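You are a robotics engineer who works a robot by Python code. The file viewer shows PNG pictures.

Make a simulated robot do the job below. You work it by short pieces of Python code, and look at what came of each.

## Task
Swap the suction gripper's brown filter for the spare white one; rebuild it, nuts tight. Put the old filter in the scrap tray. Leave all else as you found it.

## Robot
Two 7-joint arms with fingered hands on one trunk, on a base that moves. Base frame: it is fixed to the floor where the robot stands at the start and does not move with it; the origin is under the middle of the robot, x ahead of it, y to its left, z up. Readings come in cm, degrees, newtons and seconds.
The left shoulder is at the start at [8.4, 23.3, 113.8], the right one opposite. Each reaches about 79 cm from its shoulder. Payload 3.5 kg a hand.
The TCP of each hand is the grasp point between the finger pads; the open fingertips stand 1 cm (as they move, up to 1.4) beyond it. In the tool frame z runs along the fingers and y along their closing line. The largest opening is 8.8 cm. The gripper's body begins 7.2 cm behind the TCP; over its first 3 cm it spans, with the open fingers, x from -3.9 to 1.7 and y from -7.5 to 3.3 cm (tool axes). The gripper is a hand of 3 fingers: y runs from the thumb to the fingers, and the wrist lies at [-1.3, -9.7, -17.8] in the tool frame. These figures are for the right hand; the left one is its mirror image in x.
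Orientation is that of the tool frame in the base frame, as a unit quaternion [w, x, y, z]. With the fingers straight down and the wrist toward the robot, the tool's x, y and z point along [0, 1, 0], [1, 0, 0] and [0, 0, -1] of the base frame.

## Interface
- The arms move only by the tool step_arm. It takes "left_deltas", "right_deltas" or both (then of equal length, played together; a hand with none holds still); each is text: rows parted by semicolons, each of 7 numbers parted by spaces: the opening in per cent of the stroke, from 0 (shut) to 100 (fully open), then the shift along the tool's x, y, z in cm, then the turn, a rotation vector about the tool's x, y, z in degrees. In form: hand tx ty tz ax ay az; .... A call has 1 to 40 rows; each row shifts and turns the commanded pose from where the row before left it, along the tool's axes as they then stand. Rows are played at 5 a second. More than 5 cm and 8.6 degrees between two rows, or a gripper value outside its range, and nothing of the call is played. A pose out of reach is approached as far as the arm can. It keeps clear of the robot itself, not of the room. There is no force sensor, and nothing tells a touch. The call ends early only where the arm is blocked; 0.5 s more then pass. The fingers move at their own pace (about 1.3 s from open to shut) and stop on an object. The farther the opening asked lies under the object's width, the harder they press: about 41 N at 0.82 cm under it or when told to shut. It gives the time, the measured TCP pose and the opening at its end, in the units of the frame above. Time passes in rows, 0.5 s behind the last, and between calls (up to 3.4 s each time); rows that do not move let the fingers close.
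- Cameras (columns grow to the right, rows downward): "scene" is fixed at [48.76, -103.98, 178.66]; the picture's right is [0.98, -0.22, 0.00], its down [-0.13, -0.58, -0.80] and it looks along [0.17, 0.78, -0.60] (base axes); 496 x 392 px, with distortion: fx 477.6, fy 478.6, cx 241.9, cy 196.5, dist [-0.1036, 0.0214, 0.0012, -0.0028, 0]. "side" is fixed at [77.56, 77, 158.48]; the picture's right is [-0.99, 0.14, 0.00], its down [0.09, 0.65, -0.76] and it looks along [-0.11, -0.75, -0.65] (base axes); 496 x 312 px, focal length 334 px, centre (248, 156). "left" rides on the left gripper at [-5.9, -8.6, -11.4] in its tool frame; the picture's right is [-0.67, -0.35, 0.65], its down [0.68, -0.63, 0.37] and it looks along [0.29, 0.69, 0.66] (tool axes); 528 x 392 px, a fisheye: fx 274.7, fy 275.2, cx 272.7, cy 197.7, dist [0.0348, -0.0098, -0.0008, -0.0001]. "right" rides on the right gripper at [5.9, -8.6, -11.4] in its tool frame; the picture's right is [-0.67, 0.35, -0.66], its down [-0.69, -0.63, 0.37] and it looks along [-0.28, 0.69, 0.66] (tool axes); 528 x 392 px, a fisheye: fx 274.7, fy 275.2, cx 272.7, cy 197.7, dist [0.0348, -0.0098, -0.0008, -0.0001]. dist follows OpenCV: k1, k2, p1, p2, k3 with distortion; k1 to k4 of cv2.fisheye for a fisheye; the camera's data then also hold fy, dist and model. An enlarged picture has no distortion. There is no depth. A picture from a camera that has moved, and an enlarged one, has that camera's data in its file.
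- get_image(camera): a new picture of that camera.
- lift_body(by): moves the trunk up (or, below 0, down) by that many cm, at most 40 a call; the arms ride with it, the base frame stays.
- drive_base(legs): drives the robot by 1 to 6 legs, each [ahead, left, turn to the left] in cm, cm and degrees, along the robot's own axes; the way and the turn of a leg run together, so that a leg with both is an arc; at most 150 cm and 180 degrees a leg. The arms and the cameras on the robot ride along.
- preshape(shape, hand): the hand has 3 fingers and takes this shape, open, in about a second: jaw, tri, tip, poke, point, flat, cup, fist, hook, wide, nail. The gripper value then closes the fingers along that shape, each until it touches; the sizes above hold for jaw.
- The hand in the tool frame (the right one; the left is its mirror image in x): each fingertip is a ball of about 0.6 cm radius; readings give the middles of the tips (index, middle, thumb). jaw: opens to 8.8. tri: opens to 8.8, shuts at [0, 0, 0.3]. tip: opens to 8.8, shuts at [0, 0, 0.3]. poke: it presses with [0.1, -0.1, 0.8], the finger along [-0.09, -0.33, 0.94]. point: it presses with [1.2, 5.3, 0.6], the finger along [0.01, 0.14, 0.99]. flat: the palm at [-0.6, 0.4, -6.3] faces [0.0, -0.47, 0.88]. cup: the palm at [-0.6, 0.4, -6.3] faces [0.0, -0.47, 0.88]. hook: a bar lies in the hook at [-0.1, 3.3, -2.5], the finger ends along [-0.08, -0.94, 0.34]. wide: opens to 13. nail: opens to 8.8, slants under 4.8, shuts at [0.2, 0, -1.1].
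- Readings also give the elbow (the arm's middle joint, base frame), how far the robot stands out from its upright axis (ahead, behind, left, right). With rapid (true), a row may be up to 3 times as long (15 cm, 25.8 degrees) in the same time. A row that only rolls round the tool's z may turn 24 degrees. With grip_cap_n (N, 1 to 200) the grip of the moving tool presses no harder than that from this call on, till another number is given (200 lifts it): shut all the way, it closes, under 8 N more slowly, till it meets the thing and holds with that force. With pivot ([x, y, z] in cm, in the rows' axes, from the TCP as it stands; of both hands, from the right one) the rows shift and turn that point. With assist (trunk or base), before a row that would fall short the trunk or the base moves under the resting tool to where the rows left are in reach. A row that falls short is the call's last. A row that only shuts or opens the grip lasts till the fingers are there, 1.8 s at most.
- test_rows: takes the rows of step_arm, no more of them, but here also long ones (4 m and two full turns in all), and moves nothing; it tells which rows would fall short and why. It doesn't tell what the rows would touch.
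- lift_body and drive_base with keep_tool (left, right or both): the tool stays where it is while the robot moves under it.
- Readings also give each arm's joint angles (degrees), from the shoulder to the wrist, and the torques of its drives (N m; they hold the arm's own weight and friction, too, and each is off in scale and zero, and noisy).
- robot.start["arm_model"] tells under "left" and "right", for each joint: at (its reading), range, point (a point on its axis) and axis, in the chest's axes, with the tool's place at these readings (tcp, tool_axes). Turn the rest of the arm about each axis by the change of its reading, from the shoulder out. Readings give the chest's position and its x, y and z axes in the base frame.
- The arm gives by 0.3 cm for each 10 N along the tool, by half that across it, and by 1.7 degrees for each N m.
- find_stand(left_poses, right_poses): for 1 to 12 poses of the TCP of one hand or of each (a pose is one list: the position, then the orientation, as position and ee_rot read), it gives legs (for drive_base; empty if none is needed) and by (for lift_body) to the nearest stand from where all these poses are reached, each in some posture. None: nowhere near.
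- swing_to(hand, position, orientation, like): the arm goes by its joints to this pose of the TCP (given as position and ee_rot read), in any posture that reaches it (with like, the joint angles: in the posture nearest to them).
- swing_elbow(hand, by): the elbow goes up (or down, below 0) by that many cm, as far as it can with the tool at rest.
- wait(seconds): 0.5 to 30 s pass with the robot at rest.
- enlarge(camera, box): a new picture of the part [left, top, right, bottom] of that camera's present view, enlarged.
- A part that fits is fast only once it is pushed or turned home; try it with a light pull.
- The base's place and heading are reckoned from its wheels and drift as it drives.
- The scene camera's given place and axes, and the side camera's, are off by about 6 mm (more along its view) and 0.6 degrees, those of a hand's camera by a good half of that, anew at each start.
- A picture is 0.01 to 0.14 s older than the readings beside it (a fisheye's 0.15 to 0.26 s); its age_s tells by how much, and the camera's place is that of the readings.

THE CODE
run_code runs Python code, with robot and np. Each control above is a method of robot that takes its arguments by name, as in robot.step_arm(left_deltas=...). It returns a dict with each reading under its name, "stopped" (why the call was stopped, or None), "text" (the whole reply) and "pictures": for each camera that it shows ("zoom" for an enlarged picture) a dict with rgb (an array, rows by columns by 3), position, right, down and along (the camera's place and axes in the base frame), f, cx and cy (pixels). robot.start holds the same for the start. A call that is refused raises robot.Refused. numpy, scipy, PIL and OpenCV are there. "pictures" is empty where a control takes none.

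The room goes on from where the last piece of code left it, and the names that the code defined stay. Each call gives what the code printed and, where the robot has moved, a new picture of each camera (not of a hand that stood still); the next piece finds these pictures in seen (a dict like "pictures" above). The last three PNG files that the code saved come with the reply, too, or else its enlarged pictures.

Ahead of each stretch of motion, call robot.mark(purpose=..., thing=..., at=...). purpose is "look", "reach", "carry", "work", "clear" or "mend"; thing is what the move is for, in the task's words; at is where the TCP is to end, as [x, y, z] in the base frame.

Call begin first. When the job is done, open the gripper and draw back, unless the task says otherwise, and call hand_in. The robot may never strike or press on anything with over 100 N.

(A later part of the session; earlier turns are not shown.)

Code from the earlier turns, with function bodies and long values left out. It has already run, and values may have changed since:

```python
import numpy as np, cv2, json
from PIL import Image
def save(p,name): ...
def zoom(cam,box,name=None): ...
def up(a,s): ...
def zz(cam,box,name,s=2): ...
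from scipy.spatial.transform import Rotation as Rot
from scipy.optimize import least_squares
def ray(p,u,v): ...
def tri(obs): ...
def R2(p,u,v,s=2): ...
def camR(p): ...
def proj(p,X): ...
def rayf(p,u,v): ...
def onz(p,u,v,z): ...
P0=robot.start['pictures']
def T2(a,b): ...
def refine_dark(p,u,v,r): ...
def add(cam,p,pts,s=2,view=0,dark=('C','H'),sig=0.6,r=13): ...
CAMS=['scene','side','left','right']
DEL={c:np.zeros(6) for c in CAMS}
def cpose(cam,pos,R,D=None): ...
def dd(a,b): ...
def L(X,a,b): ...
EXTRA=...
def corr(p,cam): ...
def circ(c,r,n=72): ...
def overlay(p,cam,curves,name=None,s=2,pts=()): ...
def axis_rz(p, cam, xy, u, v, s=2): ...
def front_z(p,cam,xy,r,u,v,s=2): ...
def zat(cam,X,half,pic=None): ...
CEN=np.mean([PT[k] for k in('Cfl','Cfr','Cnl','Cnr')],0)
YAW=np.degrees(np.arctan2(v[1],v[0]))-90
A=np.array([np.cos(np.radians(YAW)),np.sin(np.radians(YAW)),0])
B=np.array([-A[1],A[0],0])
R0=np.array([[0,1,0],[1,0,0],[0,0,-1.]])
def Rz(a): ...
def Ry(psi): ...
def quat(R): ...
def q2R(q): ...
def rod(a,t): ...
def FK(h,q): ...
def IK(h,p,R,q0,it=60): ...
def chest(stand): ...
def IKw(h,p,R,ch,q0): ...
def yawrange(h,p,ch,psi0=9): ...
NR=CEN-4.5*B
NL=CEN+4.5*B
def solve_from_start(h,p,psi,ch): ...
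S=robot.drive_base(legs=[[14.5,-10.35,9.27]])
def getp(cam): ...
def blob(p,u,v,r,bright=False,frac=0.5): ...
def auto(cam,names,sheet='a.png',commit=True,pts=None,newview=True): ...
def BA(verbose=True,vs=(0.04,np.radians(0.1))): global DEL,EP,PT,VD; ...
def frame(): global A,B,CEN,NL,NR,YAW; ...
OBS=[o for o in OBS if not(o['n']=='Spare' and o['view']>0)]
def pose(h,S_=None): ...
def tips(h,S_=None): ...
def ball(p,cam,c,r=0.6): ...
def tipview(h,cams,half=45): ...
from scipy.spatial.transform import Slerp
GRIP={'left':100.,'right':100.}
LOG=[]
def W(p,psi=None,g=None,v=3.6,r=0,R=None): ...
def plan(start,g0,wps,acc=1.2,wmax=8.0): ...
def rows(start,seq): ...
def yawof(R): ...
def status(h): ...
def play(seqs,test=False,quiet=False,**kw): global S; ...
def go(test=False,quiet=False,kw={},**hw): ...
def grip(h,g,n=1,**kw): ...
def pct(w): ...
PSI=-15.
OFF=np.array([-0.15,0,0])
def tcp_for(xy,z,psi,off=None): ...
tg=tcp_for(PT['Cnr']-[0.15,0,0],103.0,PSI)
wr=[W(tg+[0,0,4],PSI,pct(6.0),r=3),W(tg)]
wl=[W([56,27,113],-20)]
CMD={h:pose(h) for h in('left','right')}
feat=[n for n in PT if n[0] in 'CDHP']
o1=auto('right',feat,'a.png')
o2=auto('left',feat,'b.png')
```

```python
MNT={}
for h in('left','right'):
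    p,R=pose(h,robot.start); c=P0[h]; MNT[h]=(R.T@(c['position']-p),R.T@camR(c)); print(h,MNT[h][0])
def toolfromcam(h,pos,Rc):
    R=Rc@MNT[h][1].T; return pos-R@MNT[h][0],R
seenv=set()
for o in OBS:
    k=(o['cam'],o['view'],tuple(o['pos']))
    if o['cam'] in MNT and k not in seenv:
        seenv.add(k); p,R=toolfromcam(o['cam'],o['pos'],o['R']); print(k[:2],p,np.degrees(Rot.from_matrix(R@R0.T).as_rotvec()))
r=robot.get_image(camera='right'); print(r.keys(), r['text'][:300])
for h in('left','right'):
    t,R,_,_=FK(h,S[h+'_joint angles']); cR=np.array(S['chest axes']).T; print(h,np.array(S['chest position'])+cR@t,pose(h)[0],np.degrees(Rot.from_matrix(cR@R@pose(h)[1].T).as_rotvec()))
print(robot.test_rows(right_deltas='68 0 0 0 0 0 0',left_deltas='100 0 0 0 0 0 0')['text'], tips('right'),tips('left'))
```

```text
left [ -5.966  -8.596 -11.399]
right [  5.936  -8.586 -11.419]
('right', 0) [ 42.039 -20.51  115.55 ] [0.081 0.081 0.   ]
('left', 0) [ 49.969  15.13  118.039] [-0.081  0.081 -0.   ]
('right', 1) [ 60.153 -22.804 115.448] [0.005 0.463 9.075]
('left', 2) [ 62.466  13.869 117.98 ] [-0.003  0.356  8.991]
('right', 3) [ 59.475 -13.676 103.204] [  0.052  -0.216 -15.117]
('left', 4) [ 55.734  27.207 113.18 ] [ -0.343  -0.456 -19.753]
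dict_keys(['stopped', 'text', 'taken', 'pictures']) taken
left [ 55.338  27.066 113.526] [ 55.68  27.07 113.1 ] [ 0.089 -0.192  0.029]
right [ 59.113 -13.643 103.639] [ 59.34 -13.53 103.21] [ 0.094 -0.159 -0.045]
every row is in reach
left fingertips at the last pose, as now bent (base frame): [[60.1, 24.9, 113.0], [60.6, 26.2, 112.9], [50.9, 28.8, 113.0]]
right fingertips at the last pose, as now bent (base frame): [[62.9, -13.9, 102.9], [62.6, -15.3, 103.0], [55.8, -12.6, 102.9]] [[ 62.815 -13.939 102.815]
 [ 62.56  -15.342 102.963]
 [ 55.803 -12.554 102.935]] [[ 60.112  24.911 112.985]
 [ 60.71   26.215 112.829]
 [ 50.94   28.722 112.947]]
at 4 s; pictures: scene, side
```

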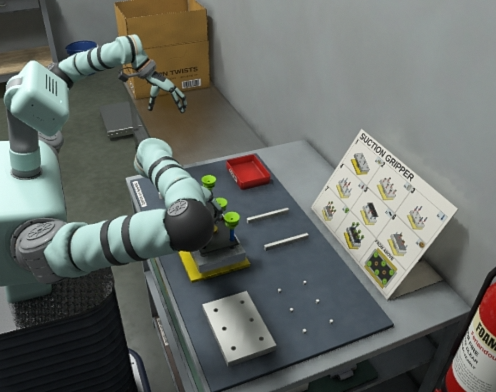

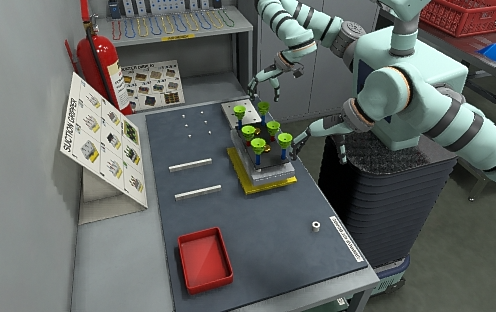

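```python
import inspect
VS={}
def BA(verbose=True):
    global DEL,PT,VD,EP
    cnt={}
    for o in OBS: cnt.setdefault(o['n'],set()).add((o['cam'],o['view']))
    names=sorted(n for n in cnt if len(cnt[n])>1)
    ob=[o for o in OBS if o['n'] in names]
    views=sorted({(o['cam'],o['view']) for o in ob if o['cam'] in('left','right')})
    X0=[]
    for n in names:
        if n in PT: X0.append(PT[n]); continue
        Ls=[]
        for o in ob:
            if o['n']==n: a,b=cpose(o['cam'],o['pos'],o['R']); Ls.append((a,b@o['c']))
        X0.append(tri(Ls)[0])
    ni=np.array([names.index(o['n']) for o in ob]); ci=np.array([CAMS.index(o['cam']) for o in ob])
    vi=np.array([views.index((o['cam'],o['view']))+1 if o['cam'] in('left','right') else 0 for o in ob])
    old=np.array([o['view']==0 and o['cam'] in('left','right') for o in ob])
    pos=np.array([o['pos'] for o in ob]); Rn=np.array([o['R'] for o in ob]); cc=np.array([o['c'] for o in ob]); sg=np.array([o['sig'] for o in ob])
    e1=np.cross(cc,[0,1,0]); e1/=np.linalg.norm(e1,axis=1)[:,None]; e2=np.cross(cc,e1)
    pri=np.array([[.6,.6,.7]+[np.radians(.5)]*3]*2+[[.2,.2,.3]+[np.radians(.25)]*3]*2)
    vs=np.array([[VS.get(v,(.09,.12))[0]]*3+[np.radians(VS.get(v,(.09,.12))[1])]*3 for _,v in views])
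    nv=len(views); grp=[[i for i,n in enumerate(names) if n[0]==pre] for pre in 'CDPHMQKR']
    def f(x):
        D=x[:24].reshape(4,6); E=x[24:27]; V=np.vstack([np.zeros(6),x[27:27+6*nv].reshape(nv,6)]); X=x[27+6*nv:].reshape(-1,3)
        d=D[ci]+V[vi]; Xo=X[ni].copy(); Xo[old]=(Xo[old]-[15,-9,0])@Rz(E[2]).T+[15+E[0],-9+E[1],0]
        q=np.einsum('nji,nj->ni',Rn,Xo-pos)-d[:,:3]
        q=Rot.from_rotvec(-d[:,3:]).apply(q); q/=np.linalg.norm(q,axis=1)[:,None]
        r=[(q*e1).sum(1)/sg,(q*e2).sum(1)/sg]
        r=[np.sign(a)*2*np.sqrt(2*(np.sqrt(1+(a/2)**2)-1)) for a in r]
        r+=[(D/pri).ravel(),E/[.4,.4,.4],(V[1:]/vs).ravel()]
        for ii in grp:
            if len(ii)>1: r.append((X[ii,2]-X[ii,2].mean())/0.015)
        for e in EXTRA: r.append(np.atleast_1d(e(dict(zip(CAMS,D)),dict(zip(names,X)))))
        return np.concatenate(r)
    x0=np.r_[np.concatenate([DEL[c] for c in CAMS]),np.zeros(3+6*nv),np.ravel(X0)]
    s=least_squares(f,x0,x_scale='jac',diff_step=None)
    DEL={c:s.x[6*i:6*i+6] for i,c in enumerate(CAMS)}; PT=dict(PT); PT.update(zip(names,s.x[27+6*nv:].reshape(-1,3))); EP=s.x[24:27]
    VD=dict(zip(views,s.x[27:27+6*nv].reshape(nv,6)))
    r=f(s.x); n=len(ob); e=np.hypot(r[:n],r[n:2*n]); sd=np.sqrt(np.diag(np.linalg.inv(s.jac.T@s.jac)))
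    frame()
    if verbose:
        print('rms',np.sqrt((e**2).mean()/2).round(2),'worst',[(ob[i]['n'],ob[i]['cam'],ob[i]['view'],float(round(e[i],1))) for i in np.argsort(-e)[:5]],'drift',EP)
        for i,c in enumerate(CAMS): print(c,DEL[c][:3],np.degrees(DEL[c][3:]),'sd',sd[6*i:6*i+3],np.degrees(sd[6*i+3:6*i+6]))
        print('sd pt0',sd[27+6*nv:30+6*nv],'CEN',CEN,YAW,'Pn1',PT['Pn1'],'Pf3',PT['Pf3'])
VS[1]=VS[2]=(.35,.4)
OBS=[o for o in OBS if not(o['n']=='Cnr' and o['view']==3)]
BA()
for k,v in VD.items(): print(k,v[:3],np.degrees(v[3:]))
Image.fromarray(tipview('right',['right','side'])).save('c.png')
z=zat('right',PT['Cnr'],75)
def cupcurves(c): # c: centre of the hole in the cup's floor
    return [circ(c,.29),circ(c+[0,0,.71],2.0),circ(c+[0,0,-.47],1.7),circ(c+[0,0,-1.22],1.7),circ(c+[0,0,-2.8],.88)]
overlay(z,'right',cupcurves(PT['Cnr']),'a.png'); print(PT['Cnr'])
```

```text
rms 0.43 worst [('Qnl', 'left', 0, 2.1), ('Hf2', 'right', 1, 1.8), ('Mnl', 'left', 0, 1.7), ('Qfl', 'right', 0, 1.7), ('Qfl', 'scene', 0, 1.5)] drift [ 0.148 -0.029  0.054]
scene [ 0.102  0.482 -0.261] [-0.303  0.375  0.135] sd [0.316 0.232 0.195] [0.079 0.119 0.1  ]
side [-0.29  -0.057 -0.016] [-0.009  0.191  0.273] sd [0.25  0.181 0.208] [0.063 0.114 0.104]
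left [-0.299  0.208  0.162] [-0.438  0.097  0.061] sd [0.145 0.141 0.187] [0.122 0.112 0.12 ]
right [0.059 0.133 0.143] [ 0.126 -0.095 -0.099] sd [0.144 0.142 0.186] [0.123 0.11  0.122]
sd pt0 [0.166 0.15  0.169] CEN [ 61.982  -3.972 100.143] 9.273249424015091 Pn1 [ 77.404 -24.256  83.986] Pf3 [ 87.06  -36.854  83.983]
('left', 0) [-0.036  0.028 -0.027] [ 0.046 -0.03  -0.027]
('left', 2) [-0.119  0.44  -0.386] [ 0.075 -0.059 -0.277]
('left', 4) [-0.017 -0.015  0.067] [-0.153  0.058  0.066]
('right', 0) [0.048 0.002 0.001] [-0.019  0.042  0.004]
('right', 1) [-0.217 -0.107 -0.49 ] [ 0.241  0.22  -0.008]
('right', 3) [-0.022  0.032  0.044] [ 0.026 -0.084 -0.026]
[ 59.485 -13.498 100.142]
at 4 s; pictures: c.png, a.png
```

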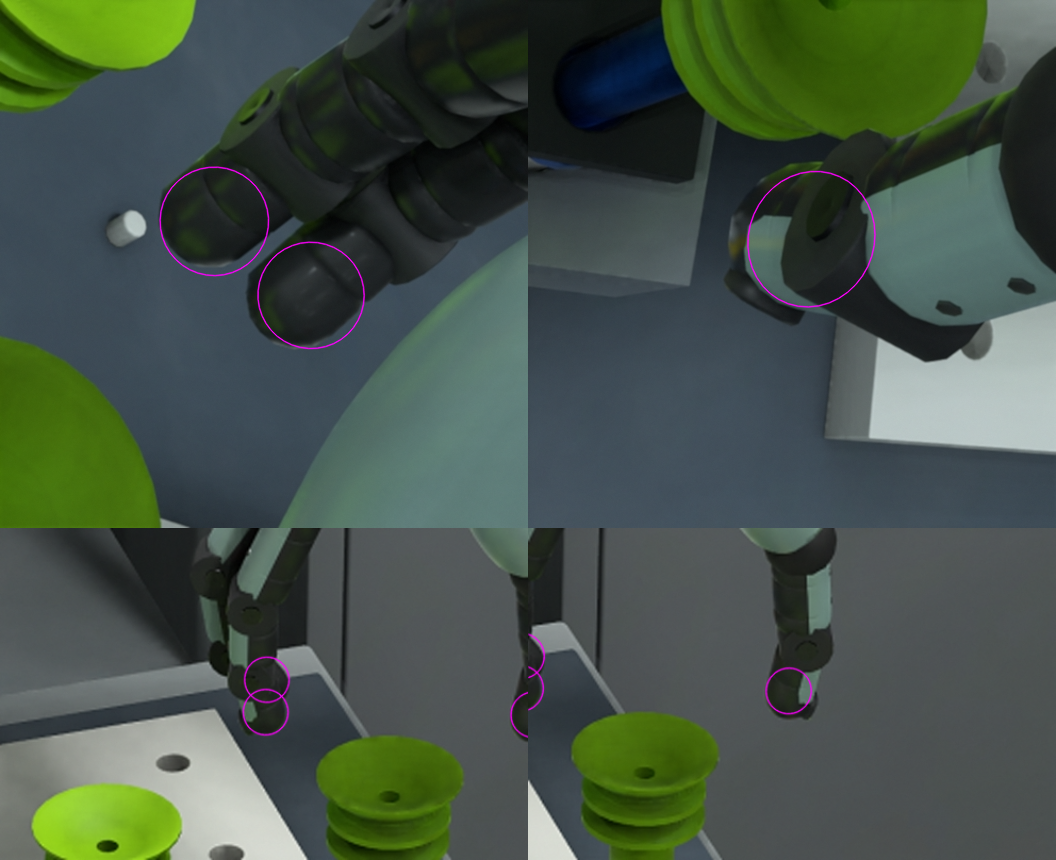

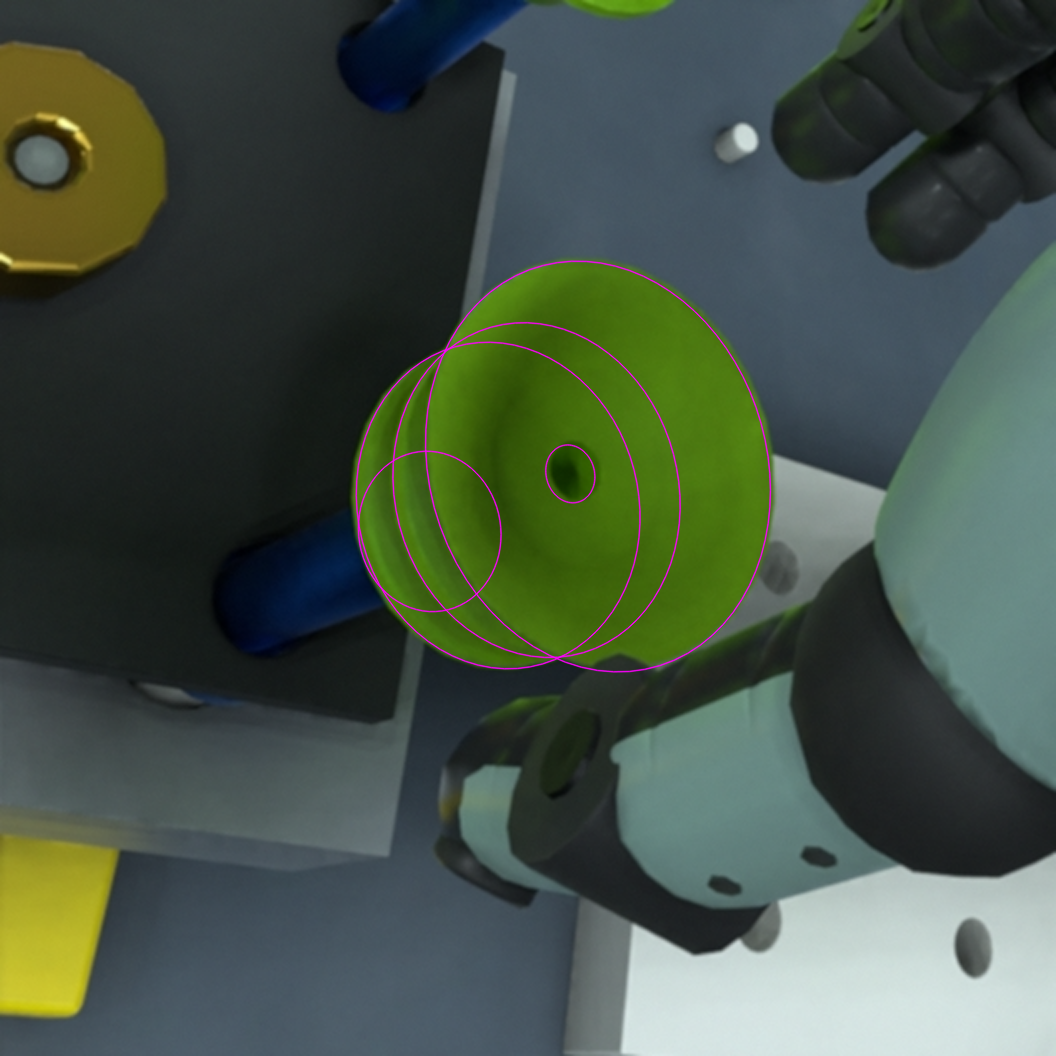

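```python
def mark(purpose,thing,at): robot.mark(purpose=purpose,thing=thing,at=[round(float(x),2) for x in at])
GZ=-0.55  # TCP height over the cup's floor hole
tg=tcp_for(PT['Cnr'],PT['Cnr'][2]+GZ,PSI); mark('reach','near right suction cup',tg)
seq=plan(CMD['right'],GRIP['right'],[W(tg,PSI,pct(5.4),v=1.6)]); seq+=[(seq[-1][0],seq[-1][1],0.)]
play({'right':seq},grip_cap_n=25)
def look(X,cams,curves=lambda:[],halves=None,name='a.png',h=None,W_=700):
    ims=[]
    for cam in cams:
        z=zat(cam,X,(halves or {}).get(cam,75 if cam==h else (44 if cam in('left','right') else 28)))
        cv=list(curves())+([(ball(z,cam,t),(0,255,255)) for t in tips(h)] if h else [])
        im=overlay(z,cam,cv,s=W_/z['rgb'].shape[1]); ims.append(cv2.copyMakeBorder(im,0,W_-im.shape[0],0,0,cv2.BORDER_CONSTANT)[:W_,:W_])
    if len(ims)==4: out=np.vstack([np.hstack(ims[:2]),np.hstack(ims[2:])])
    else: out=np.hstack(ims)
    Image.fromarray(out).save(name)
look(PT['Cnr'],['right','side'],lambda:cupcurves(PT['Cnr']),h='right')
```

```text
right t 7.5 p [ 59.44 -13.35  99.45] yaw -15.1 err [-0.083  0.003 -0.142] [ 0.11  0.23 -0.11] w 2.39 tips [[0.65, 1.84, 0.3], [-0.98, 2.03, 0.37], [-0.01, -1.91, 0.14]] 
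   q [108.6, 57.0, -81.0, 132.4, -150.8, 122.6, -100.7] tau [10.2, 5.03, 4.55, -1.11, -0.3, 0.15, 0.1] chest z 112.06 stopped None
at 7 s; pictures: scene, right, side, a.png
```

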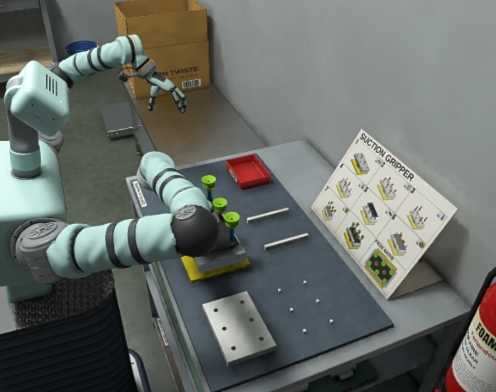

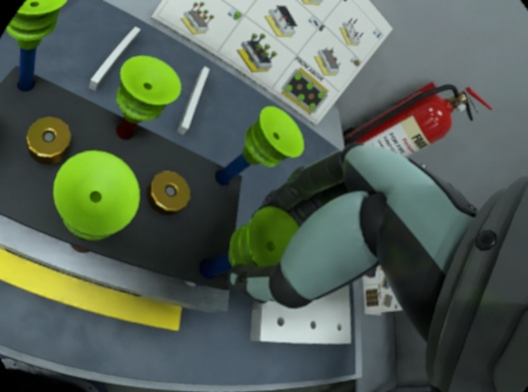

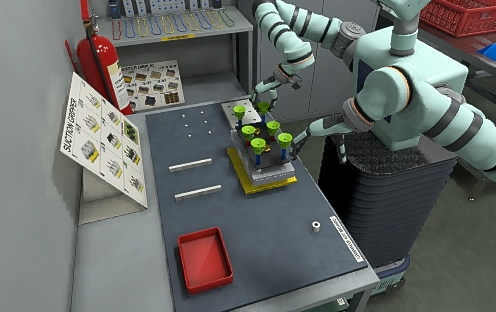

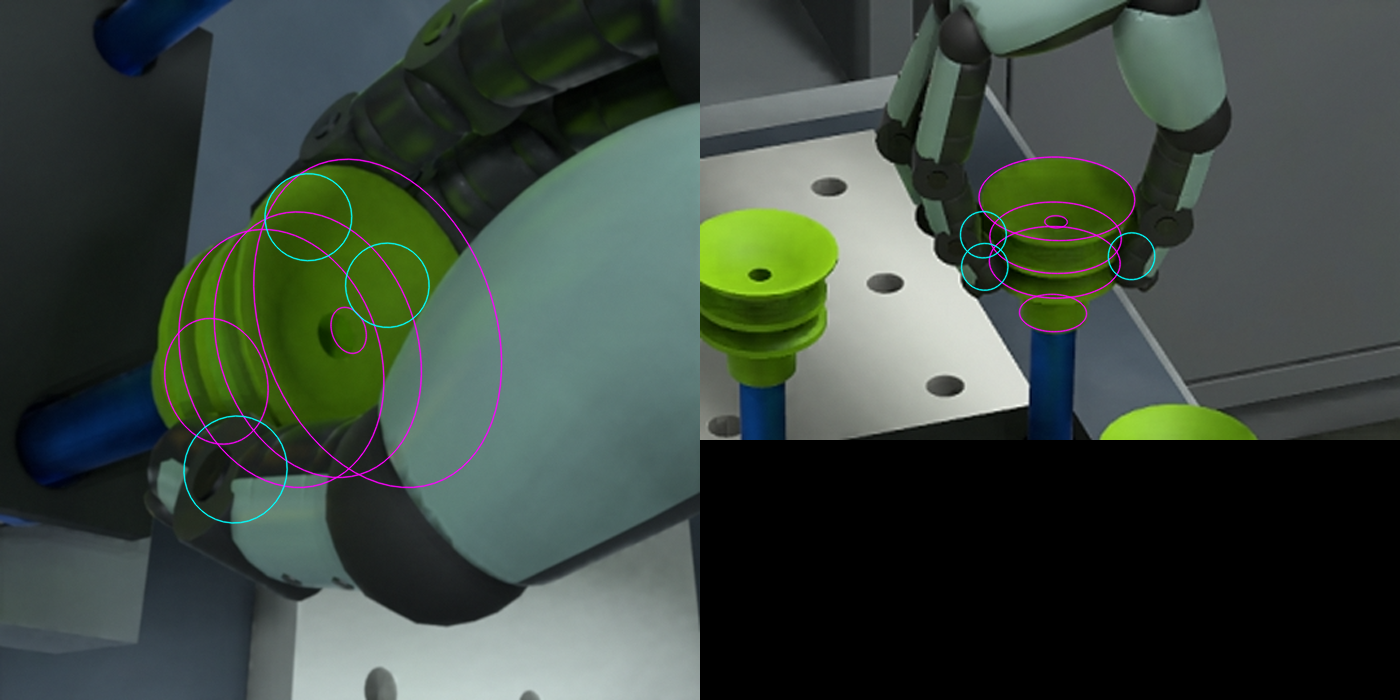

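```python
z=zat('side',PT['Cnr']-[0,0,1],20); Image.fromarray(up(z['rgb'],2.5)).save('a.png')
z=zat('right',PT['Cnr']-[0,0,1],70); Image.fromarray(up(z['rgb'],2)).save('b.png'); print(toolfromcam('right',z['position'],camR(z))[0])
```

```text
[ 59.495 -13.358  99.364]
at 7 s; pictures: a.png, b.png
```

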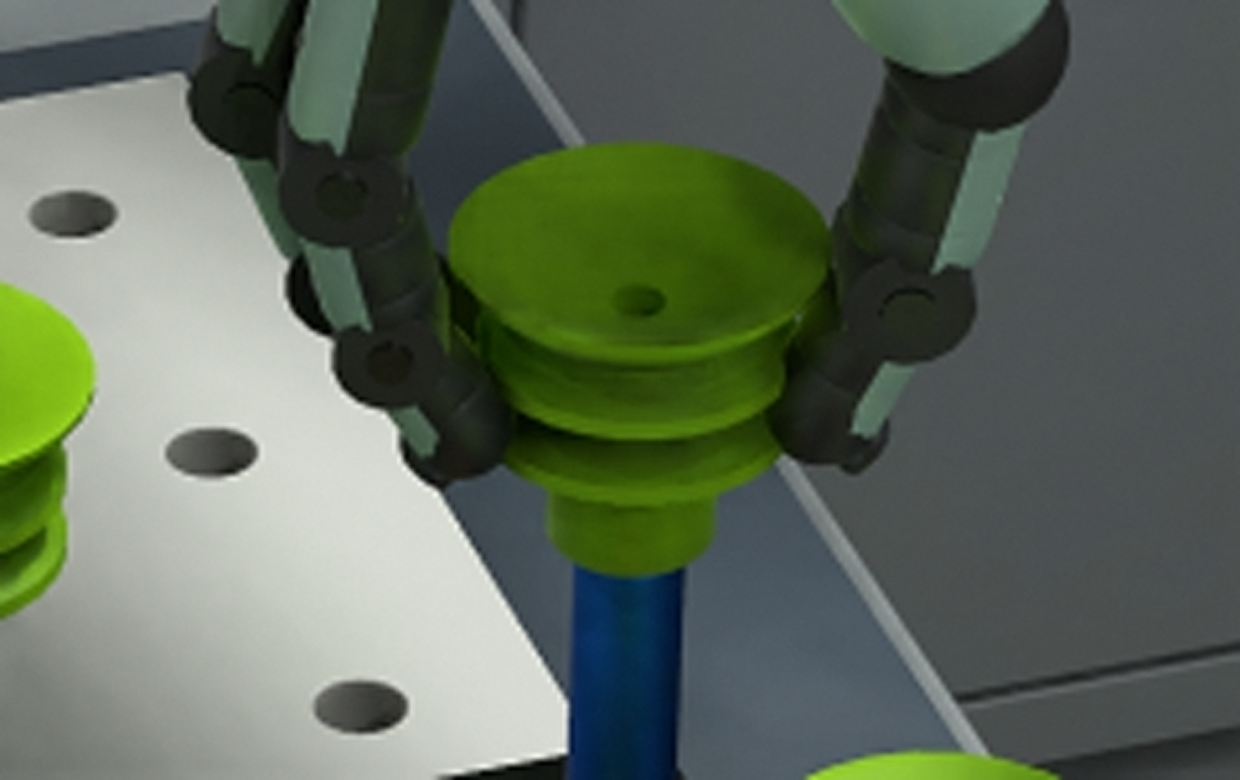

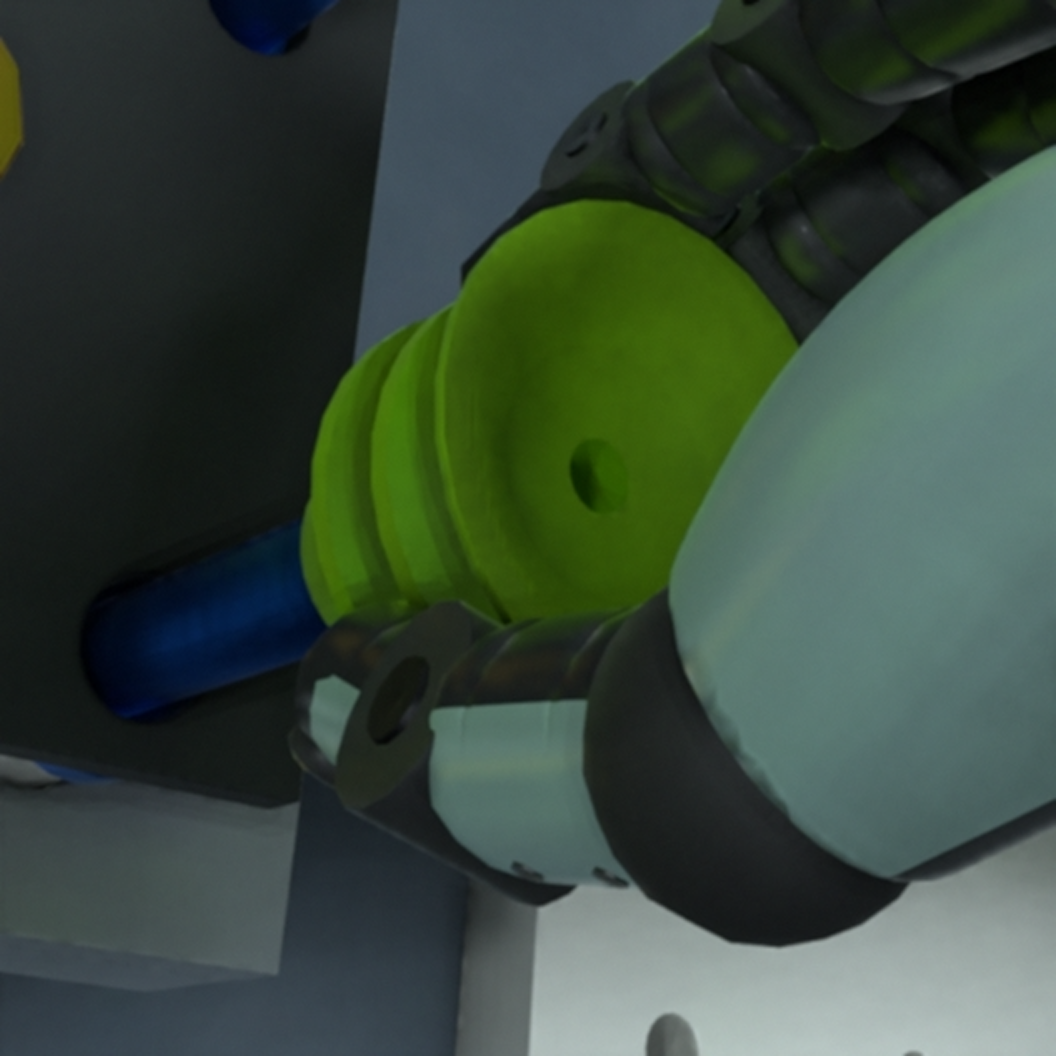

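```python
from scipy import ndimage as ndi
CUP=[(2.0,.71),(1.98,.62),(1.7,-.35),(1.7,-.47),(1.7,-.59),(1.7,-1.09),(1.7,-1.22),(1.7,-1.35)]+[(.88,z) for z in np.linspace(-1.9,-2.8,7)]
def score(rgb,kind):
    a=cv2.GaussianBlur(rgb.astype(np.float32),(0,0),0.8); r,g,b=a[...,0],a[...,1],a[...,2]
    if kind=='green': return g-b, (g-b)/(g+b+8)>0.42, g>38
    if kind=='blue': return b-r, (b-r)/(b+r+8)>0.42, b>22
    if kind=='red': return r-g, (r-g)/(r+g+8)>0.42, r>22
    if kind=='brass': return r-b, ((r-b)/(r+b+8)>0.33)&(r>g*0.98), r>22
    if kind=='brown': return r-b, ((r-b)/(r+b+8)>0.2)&(r>g*1.15), r>22
def edges(z,kind,step=2):
    s,m1,m2=score(z['rgb'],kind); m=ndi.binary_fill_holes(ndi.binary_opening(m1&m2,iterations=2))
    sm=cv2.GaussianBlur(m.astype(np.float32),(0,0),2.5); gy,gx=np.gradient(sm)
    cs,_=cv2.findContours(m.astype(np.uint8),cv2.RETR_EXTERNAL,cv2.CHAIN_APPROX_NONE)
    cs=[c[::step,0] for c in cs if len(c)>30]
    if not cs: return np.zeros((0,2)),np.zeros((0,2))
    P=np.vstack(cs); H,W_=m.shape; P=P[(P[:,0]>7)&(P[:,1]>7)&(P[:,0]<W_-8)&(P[:,1]<H-8)]
    n=-np.stack([gx[P[:,1],P[:,0]],gy[P[:,1],P[:,0]]],1); n/=np.linalg.norm(n,axis=1)[:,None]+1e-9
    t=np.arange(-6,6.01,.25); Q=P[:,None,:]+t[None,:,None]*n[:,None,:]
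    v=ndi.map_coordinates(s,[Q[...,1],Q[...,0]],order=1); d=-(v[:,2:]-v[:,:-2]); d=np.clip(d-0.5*d.max(1,keepdims=True),0,None)
    tt=(d*t[1:-1]).sum(1)/(d.sum(1)+1e-9); return P+tt[:,None]*n,n
def crays(z,uv):
    c=np.c_[(uv[:,0]-z['cx'])/z['f'],(uv[:,1]-z['cy'])/z['f'],np.ones(len(uv))]; return c/np.linalg.norm(c,axis=1)[:,None]
def sdist(o,d,prof):
    # rays in the body's frame -> signed distance (cm) to the outline of a stack of discs
    r=np.array([p[0] for p in prof])[None]; zz_=np.array([p[1] for p in prof])[None]
    t=(zz_-o[2])/d[:,2:3]; x=o[0]+t*d[:,0:1]; y=o[1]+t*d[:,1:2]; rho=np.hypot(x,y)+1e-9
    dn=(x*d[:,0:1]+y*d[:,1:2])/rho
    return ((rho-r)*np.abs(d[:,2:3])/np.hypot(d[:,2:3],dn)).min(1)
def tiltR(t): return Rot.from_rotvec([t[0],t[1],0]).as_matrix()
def fitbody(views,prof,c0,t0=(0,0),sp=(.3,.3,.3),st=3.,gates=(.3,.15,.08,.05,.04),sig=.02,R0_=np.eye(3)):
    # views: (origin, ray directions); fits centre and tilt
    x=np.r_[c0,t0].astype(float); x0=x.copy()
    def res(x):
        Rb=R0_@tiltR(x[3:]); return [sdist(Rb.T@(o-x[:3]),d@Rb,prof) for o,d in views]
    for g in gates:
        keep=[np.abs(r)<g for r in res(x)]
        def f(x):
            rr=[r[k]/g*2 for r,k in zip(res(x),keep)]
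            rr=[np.sign(a)*np.sqrt(np.log1p(a*a))*g/2/sig*np.sqrt(min(1,25/max(len(a),1))) for a in rr]
            return np.concatenate(rr+[(x[:3]-x0[:3])/sp,(x[3:]-x0[3:])/np.radians(st)])
        s=least_squares(f,x,x_scale=[1,1,1,.3,.3]); x=s.x
    rr=res(x); info=[(int((np.abs(r)<gates[-1]).sum()),round(float(np.std(r[np.abs(r)<gates[-1]])),3),round(float(np.mean(r[np.abs(r)<gates[-1]])),3)) for r in rr if (np.abs(r)<gates[-1]).any()]
    return x,info,np.sqrt(np.diag(np.linalg.inv(s.jac.T@s.jac)))
def bodycurves(prof,x,R0_=np.eye(3)):
    Rb=R0_@tiltR(x[3:]); return [x[:3]+circ([0,0,z],r)@Rb.T for r,z in prof]
def resect(cam,obs,prior=(.1,.15)):
    pos,Rn=obs[0]['pos'],obs[0]['R']; X=np.array([PT[o['n']] for o in obs]); cc=np.array([o['c'] for o in obs]); sg=np.array([np.hypot(o['sig'],.015/np.linalg.norm(PT[o['n']]-pos)) for o in obs])
    def f(v):
        d=DEL[cam]+v; q=Rot.from_rotvec(-d[3:]).apply((X-pos)@Rn-d[:3]); q/=np.linalg.norm(q,axis=1)[:,None]
        return np.r_[((q-cc)/sg[:,None]).ravel(),v[:3]/prior[0],v[3:]/np.radians(prior[1])]
    s=least_squares(f,np.zeros(6),x_scale=[1,1,1,.05,.05,.05],loss='soft_l1',f_scale=2.5); d=DEL[cam]+s.x
    cp,cR=pos+Rn@d[:3],Rn@Rot.from_rotvec(d[3:]).as_matrix()
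    Rnom=cR@Rot.from_rotvec(-DEL[cam][3:]).as_matrix(); tp,tR=toolfromcam(cam,cp-Rnom@DEL[cam][:3],Rnom)
    return (cp,cR),(tp,tR),np.abs(s.fun[:-6]).reshape(-1,3).max(1).round(1)
def camintool(h):
    return MNT[h][0]+MNT[h][1]@DEL[h][:3], MNT[h][1]@Rot.from_rotvec(DEL[h][3:]).as_matrix()
ob=auto('right',['Cfr','Cfl','Dfm','Dnm','Hn1','Hn2','Hn3'],'a.png')
cpz,tp,e=resect('right',ob); print([o['n'] for o in ob],e,tp[0],tp[0]-CMD['right'][0],np.degrees(Rot.from_matrix(tp[1]@CMD['right'][1].T).as_rotvec()))
FLIP=np.diag([1,-1,-1.])
def inhand(h,prof,kind,c0,box=None,name='b.png',t0=(0,0),**kw):
    o,Rc=camintool(h); pic=getp(h); u,v=proj(dict(pic,position=o,right=Rc[:,0],down=Rc[:,1],along=Rc[:,2]),c0)[0]
    z=zoom(h,box or [int(u-62),int(v-58),int(u+58),int(v+62)]); uv,n=edges(z,kind)
    x,info,sd=fitbody([(o,crays(z,uv)@Rc.T)],prof,c0,t0,R0_=FLIP,**kw)
    q=dict(z,position=o,right=Rc[:,0],down=Rc[:,1],along=Rc[:,2]); im=up(z['rgb'],1.5).copy()
    for c in bodycurves(prof,x,FLIP)[::1 if len(prof)<6 else 2]+([x[:3]+circ([0,0,0],.29)@(FLIP@tiltR(x[3:])).T] if prof is CUP else []): cv2.polylines(im,[np.round(((proj(q,c)+.5)*1.5-.5)*16).astype(np.int32)],False,(255,0,255),1,cv2.LINE_AA,4)
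    if name: Image.fromarray(im).save(name)
    print('in hand',x[:3],np.degrees(x[3:]).round(2),info,'sd',sd[:3],np.degrees(sd[3:]).round(2)); return x,z
c0=tp[1].T@(PT['Cnr']-tp[0]); print('expected',c0)
xh0,zh0=inhand('right',CUP,'green',c0)
```

```text
['Cfr', 'Dfm', 'Dnm', 'Hn1', 'Hn2', 'Hn3'] [0.2 0.2 0.2 0.5 0.1 0.4] [ 59.556 -13.444  99.519] [ 0.033 -0.09  -0.073] [ 0.108  0.252 -0.065]
expected [-0.071 -0.058 -0.623]
in hand [-0.061 -0.131 -0.677] [-0.59  0.26] [(223, 0.006, -0.0)] sd [0.019 0.047 0.049] [0.63 0.33]
at 7 s; pictures: a.png, b.png
```

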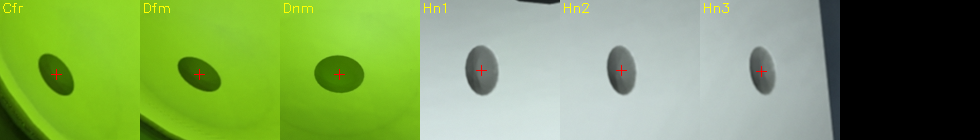

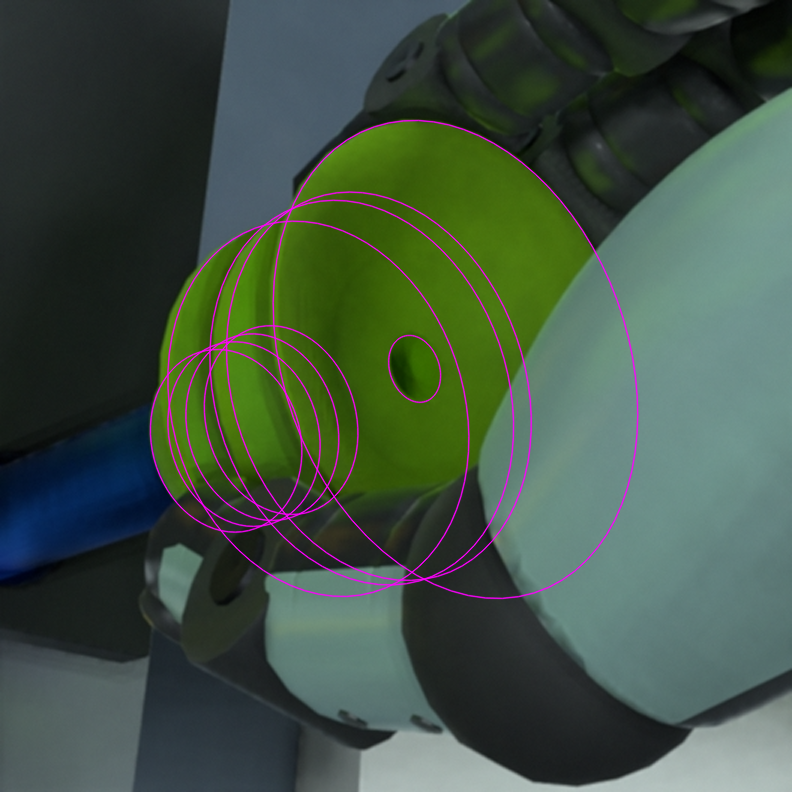

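```python
REC={'Cnr':dict(cmd=CMD['right'],xh=xh0)}
p=CMD['right'][0]; mark('work','pull near right cup off its stem',p+[0,0,1.3])
go(right=[W(p+[0,0,1.3],v=.4)])
z=zat('side',PT['Cnr']-[0,0,2],22); Image.fromarray(up(z['rgb'],2)).save('a.png')
xh,_=inhand('right',CUP,'green',xh0[:3])
```

```text
right t 8.6 p [ 59.62 -13.34 100.98] yaw -15.1 err [0.097 0.013 0.088] [ 0.2   0.3  -0.11] w 2.33 tips [[0.59, 1.75, 0.29], [-0.98, 2.03, 0.37], [-0.01, -1.91, 0.14]] 
   q [110.2, 57.8, -80.0, 131.7, -148.8, 123.0, -102.2] tau [10.35, 3.25, 4.26, -1.31, -0.38, 0.04, 0.15] chest z 112.06 stopped None
in hand [-0.039 -0.101 -0.66 ] [-0.18  0.83] [(224, 0.005, -0.0)] sd [0.018 0.047 0.048] [0.63 0.33]
at 9 s; pictures: scene, right, side, a.png, b.png
```

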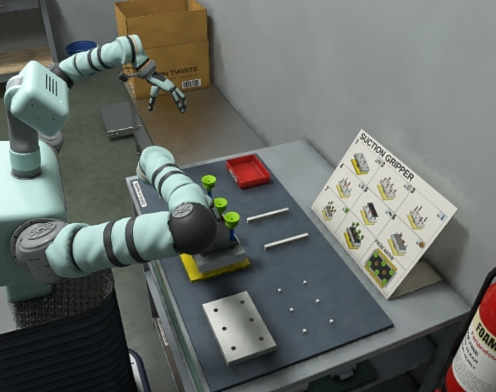

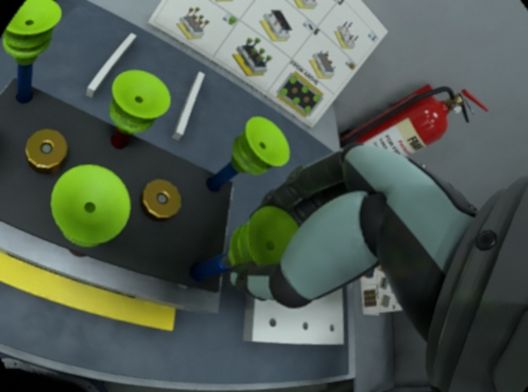

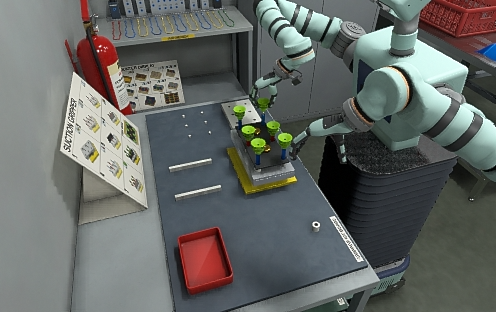

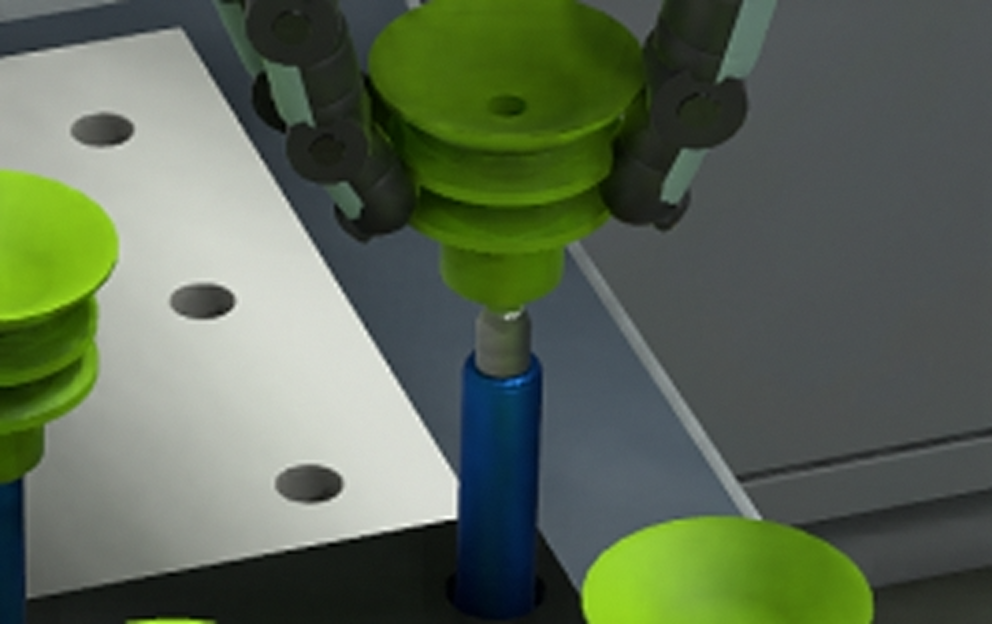

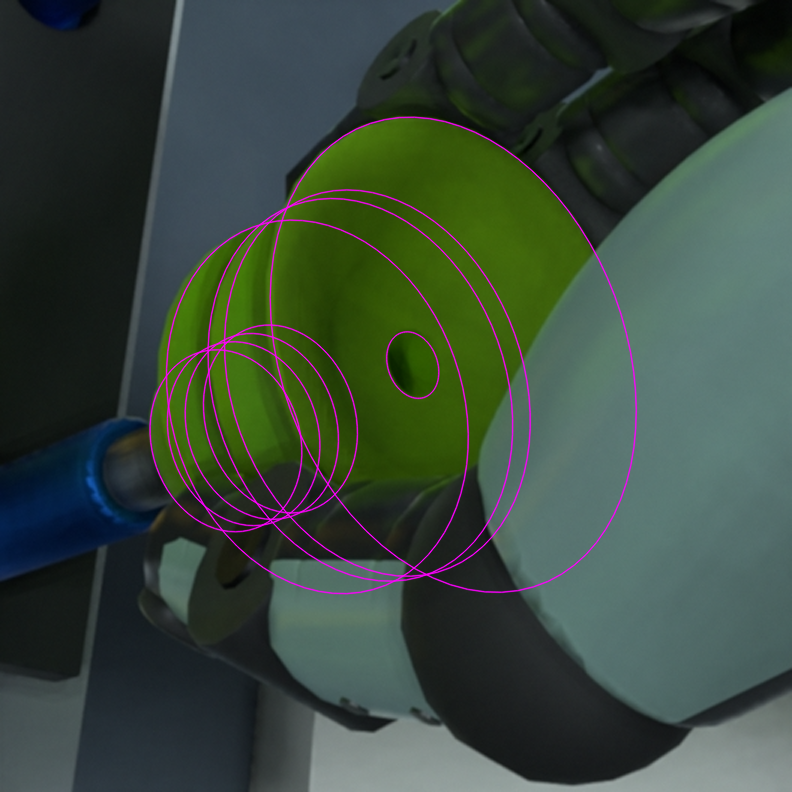

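```python
ZM=PT['Pn3'][2]-0.8; print('mat',ZM)
BIAS=np.array([0.03,-0.06,0.0])   # real minus commanded
def neck(x): return x[:3]+FLIP@tiltR(x[3:])@np.array([0,0,-2.8])
def cmd_for(target,intool,psi=None,R=None): return np.array(target)-(Ry(psi) if R is None else R)@intool-BIAS
nk=neck(xh); print(nk)
tg=cmd_for(PT['Pn3']+[0,0,0.7],nk,PSI); p=CMD['right'][0]
w=[W(p+[0,0,3],r=(2.2,5)),W(tg+[0,0,4],r=(6,2.5)),W(tg,v=1.5)]
go(test=True,right=w)
mark('carry','near right cup to its parking pin',tg); go(right=w)
def handfix(h,names,sheet='a.png'):
    ob=auto(h,names,sheet); cpz,tp,e=resect(h,ob); print([o['n'] for o in ob],e,'real',tp[0],'real-cmd',tp[0]-CMD[h][0],np.degrees(Rot.from_matrix(tp[1]@CMD[h][1].T).as_rotvec()).round(2)); return tp
tp=handfix('right',[n for n in PT if n[0] in 'PH'])
xh,_=inhand('right',CUP,'green',xh[:3],name=None)
print('neck - pin',tp[0]+tp[1]@neck(xh)-PT['Pn3'])
def worldfit(prof,kind,c0,cams=('scene','side'),half=18,name='c.png',extra=lambda:[],dz=-1.5,**kw):
    V=[];Z=[]
    for cam in cams:
        z=zat(cam,np.array(c0)+[0,0,dz],half if cam in('scene','side') else 44); q=corr(z,cam); uv,n=edges(z,kind); V.append((q['position'],crays(z,uv)@camR(q).T)); Z.append(z)
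    x,info,sd=fitbody(V,prof,c0,**kw)
    if name:
        ims=[overlay(z,cam,bodycurves([prof[0],prof[-1]],x)+list(extra()),s=700/z['rgb'].shape[1]) for z,cam in zip(Z,cams)]; H=max(i.shape[0] for i in ims)
        Image.fromarray(np.hstack([cv2.copyMakeBorder(i,0,H-i.shape[0],0,0,cv2.BORDER_CONSTANT) for i in ims])).save(name)
    print('world',x[:3],np.degrees(x[3:]).round(2),info,'sd',sd[:3],np.degrees(sd[3:]).round(2)); return x
xw=worldfit(CUP,'green',tp[0]+tp[1]@xh[:3],extra=lambda:[circ(PT['Pn3'],.37)])
print('neck - pin (fixed cams)',xw[:3]+tiltR(xw[3:])@[0,0,-2.8]-PT['Pn3'])
```

```text
mat 83.17997602033562
[-0.079 -0.092  2.14 ]
Traceback (most recent call last):
  File "code27", line 8, in <module>
    go(test=True,right=w)
    ~~^^^^^^^^^^^^^^^^^^^
  File "code19", line 46, in go
    def go(test=False,quiet=False,kw={},**hw): return play({h:plan(CMD[h],GRIP[h],w) for h,w in hw.items()},test,quiet,**kw)
                                                              ~~~~^^^^^^^^^^^^^^^^^^
  File "code19", line 11, in plan
    if r>0:
       ^^^
TypeError: '>' not supported between instances of 'tuple' and 'int'
at 9 s; pictures: none, as the robot has not moved
```

```python
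def plan(start,g0,wps,acc=1.2,wmax=8.0):
    P=[start[0]];Rs=[start[1]];G=[g0]
    for w in wps: P.append(w['p']); Rs.append(Rs[-1] if w['R'] is None else w['R']); G.append(G[-1] if w['g'] is None else w['g'])
    P=np.array(P); n=len(wps); seg=np.linalg.norm(np.diff(P,axis=0),axis=1)
    u=np.linspace(0,n,200*n+1); pos=np.stack([np.interp(u,np.arange(n+1),P[:,k]) for k in range(3)],1)
    for i in range(1,n):
        r=wps[i-1]['r']
        if r:
            ra,rb=(r,r) if np.isscalar(r) else r
            a=min(ra/max(seg[i-1],1e-6),.5 if (i>1 and wps[i-2]['r']) else 1); b=min(rb/max(seg[i],1e-6),.5 if (i<n-1 and wps[i]['r']) else 1)
            m=(u>=i-a)&(u<=i+b); t=np.where(u[m]<i,(u[m]-(i-a))/(2*a),.5+(u[m]-i)/(2*b))[:,None]
            pos[m]=(1-t)**2*(P[i]+(P[i-1]-P[i])*a)+2*t*(1-t)*P[i]+t*t*(P[i]+(P[i+1]-P[i])*b)
    sl=Slerp(np.arange(n+1),Rot.from_matrix(np.array(Rs))); rot=sl(u)
    dp=np.linalg.norm(np.diff(pos,axis=0),axis=1); da=np.degrees((rot[:-1].inv()*rot[1:]).magnitude())
    ds=np.maximum(np.maximum(dp,da*3.6/wmax),1e-6)
    vl=np.array([wps[min(int(x),n-1)]['v'] for x in u]); v=vl.copy(); v[0]=min(v[0],.5); v[-1]=min(v[-1],.35)
    for i in range(1,len(v)): v[i]=min(v[i],np.sqrt(v[i-1]**2+2*acc*ds[i-1]))
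    for i in range(len(v)-2,-1,-1): v[i]=min(v[i],np.sqrt(v[i+1]**2+2*acc*ds[i]))
    t=np.r_[0,np.cumsum(ds/((v[1:]+v[:-1])/2))]; N=max(1,int(np.ceil(t[-1]-0.05))); uu=np.clip(np.interp(np.linspace(0,t[-1],N+1)[1:],t,u),0,n)
    return [(np.array([np.interp(x,u,pos[:,k]) for k in range(3)]),sl(x).as_matrix(),float(np.interp(x,np.arange(n+1),G))) for x in uu]
def handfix(h,names,sheet='a.png'):
    ob=auto(h,names,sheet); cpz,tp,e=resect(h,ob); print([o['n'] for o in ob],e,'real',tp[0],'real-cmd',tp[0]-CMD[h][0],np.degrees(Rot.from_matrix(tp[1]@CMD[h][1].T).as_rotvec()).round(2)); return tp
def worldfit(prof,kind,c0,cams=('scene','side'),half=18,name='c.png',extra=lambda:[],dz=-1.5,**kw):
    V=[];Z=[]
    for cam in cams:
        z=zat(cam,np.array(c0)+[0,0,dz],half if cam in('scene','side') else 44); q=corr(z,cam); uv,n=edges(z,kind); V.append((q['position'],crays(z,uv)@camR(q).T)); Z.append(z)
    x,info,sd=fitbody(V,prof,c0,**kw)
    if name:
        ims=[overlay(z,cam,bodycurves([prof[0],prof[-1]],x)+list(extra()),s=700/z['rgb'].shape[1]) for z,cam in zip(Z,cams)]; H=max(i.shape[0] for i in ims)
        Image.fromarray(np.hstack([cv2.copyMakeBorder(i,0,H-i.shape[0],0,0,cv2.BORDER_CONSTANT) for i in ims])).save(name)
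    print('world',x[:3],np.degrees(x[3:]).round(2),info,'sd',sd[:3],np.degrees(sd[3:]).round(2)); return x
print(np.array([s[0] for s in plan(CMD['right'],0,w)]).round(1).tolist())
r=go(test=True,right=w)
if 'every row' in r['text']:
    mark('carry','near right cup to its parking pin',tg); go(right=w)
    tp=handfix('right',[n for n in PT if n[0] in 'PH'])
    xh,_=inhand('right',CUP,'green',xh[:3],name=None)
    print('neck - pin',tp[0]+tp[1]@neck(xh)-PT['Pn3'])
    xw=worldfit(CUP,'green',tp[0]+tp[1]@xh[:3],extra=lambda:[circ(PT['Pn3'],.37)])
    print('neck - pin (fixed cams)',xw[:3]+tiltR(xw[3:])@[0,0,-2.8]-PT['Pn3'])
```

```text
[[59.5, -13.4, 101.9], [60.6, -14.7, 102.9], [62.6, -17.0, 101.9], [64.6, -19.5, 100.6], [66.6, -22.0, 99.3], [68.7, -24.5, 98.0], [70.7, -27.0, 96.6], [72.8, -29.5, 95.3], [74.8, -32.0, 94.0], [76.8, -34.4, 92.7], [78.3, -36.2, 91.4], [79.1, -37.2, 90.4], [79.6, -37.8, 89.1], [79.7, -38.0, 87.7], [79.7, -38.0, 86.8]]
15 rows: every row is in reach
right fingertips at the last pose, as now bent (base frame): [[81.7, -37.9, 86.5], [81.5, -39.5, 86.5], [77.9, -37.5, 86.6]]
right t 12.7 p [ 79.77 -37.87  86.91] yaw -15.0 err [0.058 0.092 0.09 ] [0.02 0.16 0.05] w 2.36 tips [[0.28, 1.8, 0.29], [-0.86, 1.97, 0.31], [0.07, -1.88, 0.14]] 
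   q [77.9, 79.2, -80.9, 95.8, -142.6, 65.2, -122.5] tau [10.79, 8.42, 5.02, -0.6, -0.26, -0.12, 0.11] chest z 111.91 stopped None
['Pf1', 'Pf2', 'Pf3', 'Pn2'] [0.5 0.9 0.7 2.7] real [ 79.729 -38.239  86.963] real-cmd [ 0.017 -0.277  0.143] [0.04 0.03 0.12]
in hand [-0.217 -0.213 -0.656] [-0.73 -0.37] [(196, 0.008, -0.001)] sd [0.024 0.056 0.062] [0.73 0.33]
neck - pin [-0.127 -0.31   0.839]
world [ 79.533 -38.356  87.556] [1.   0.06] [(286, 0.009, -0.002), (148, 0.015, -0.002)] sd [0.006 0.009 0.006] [0.38 0.24]
neck - pin (fixed cams) [-0.102 -0.233  0.777]
at 13 s; pictures: scene, right, side, a.png, c.png
```

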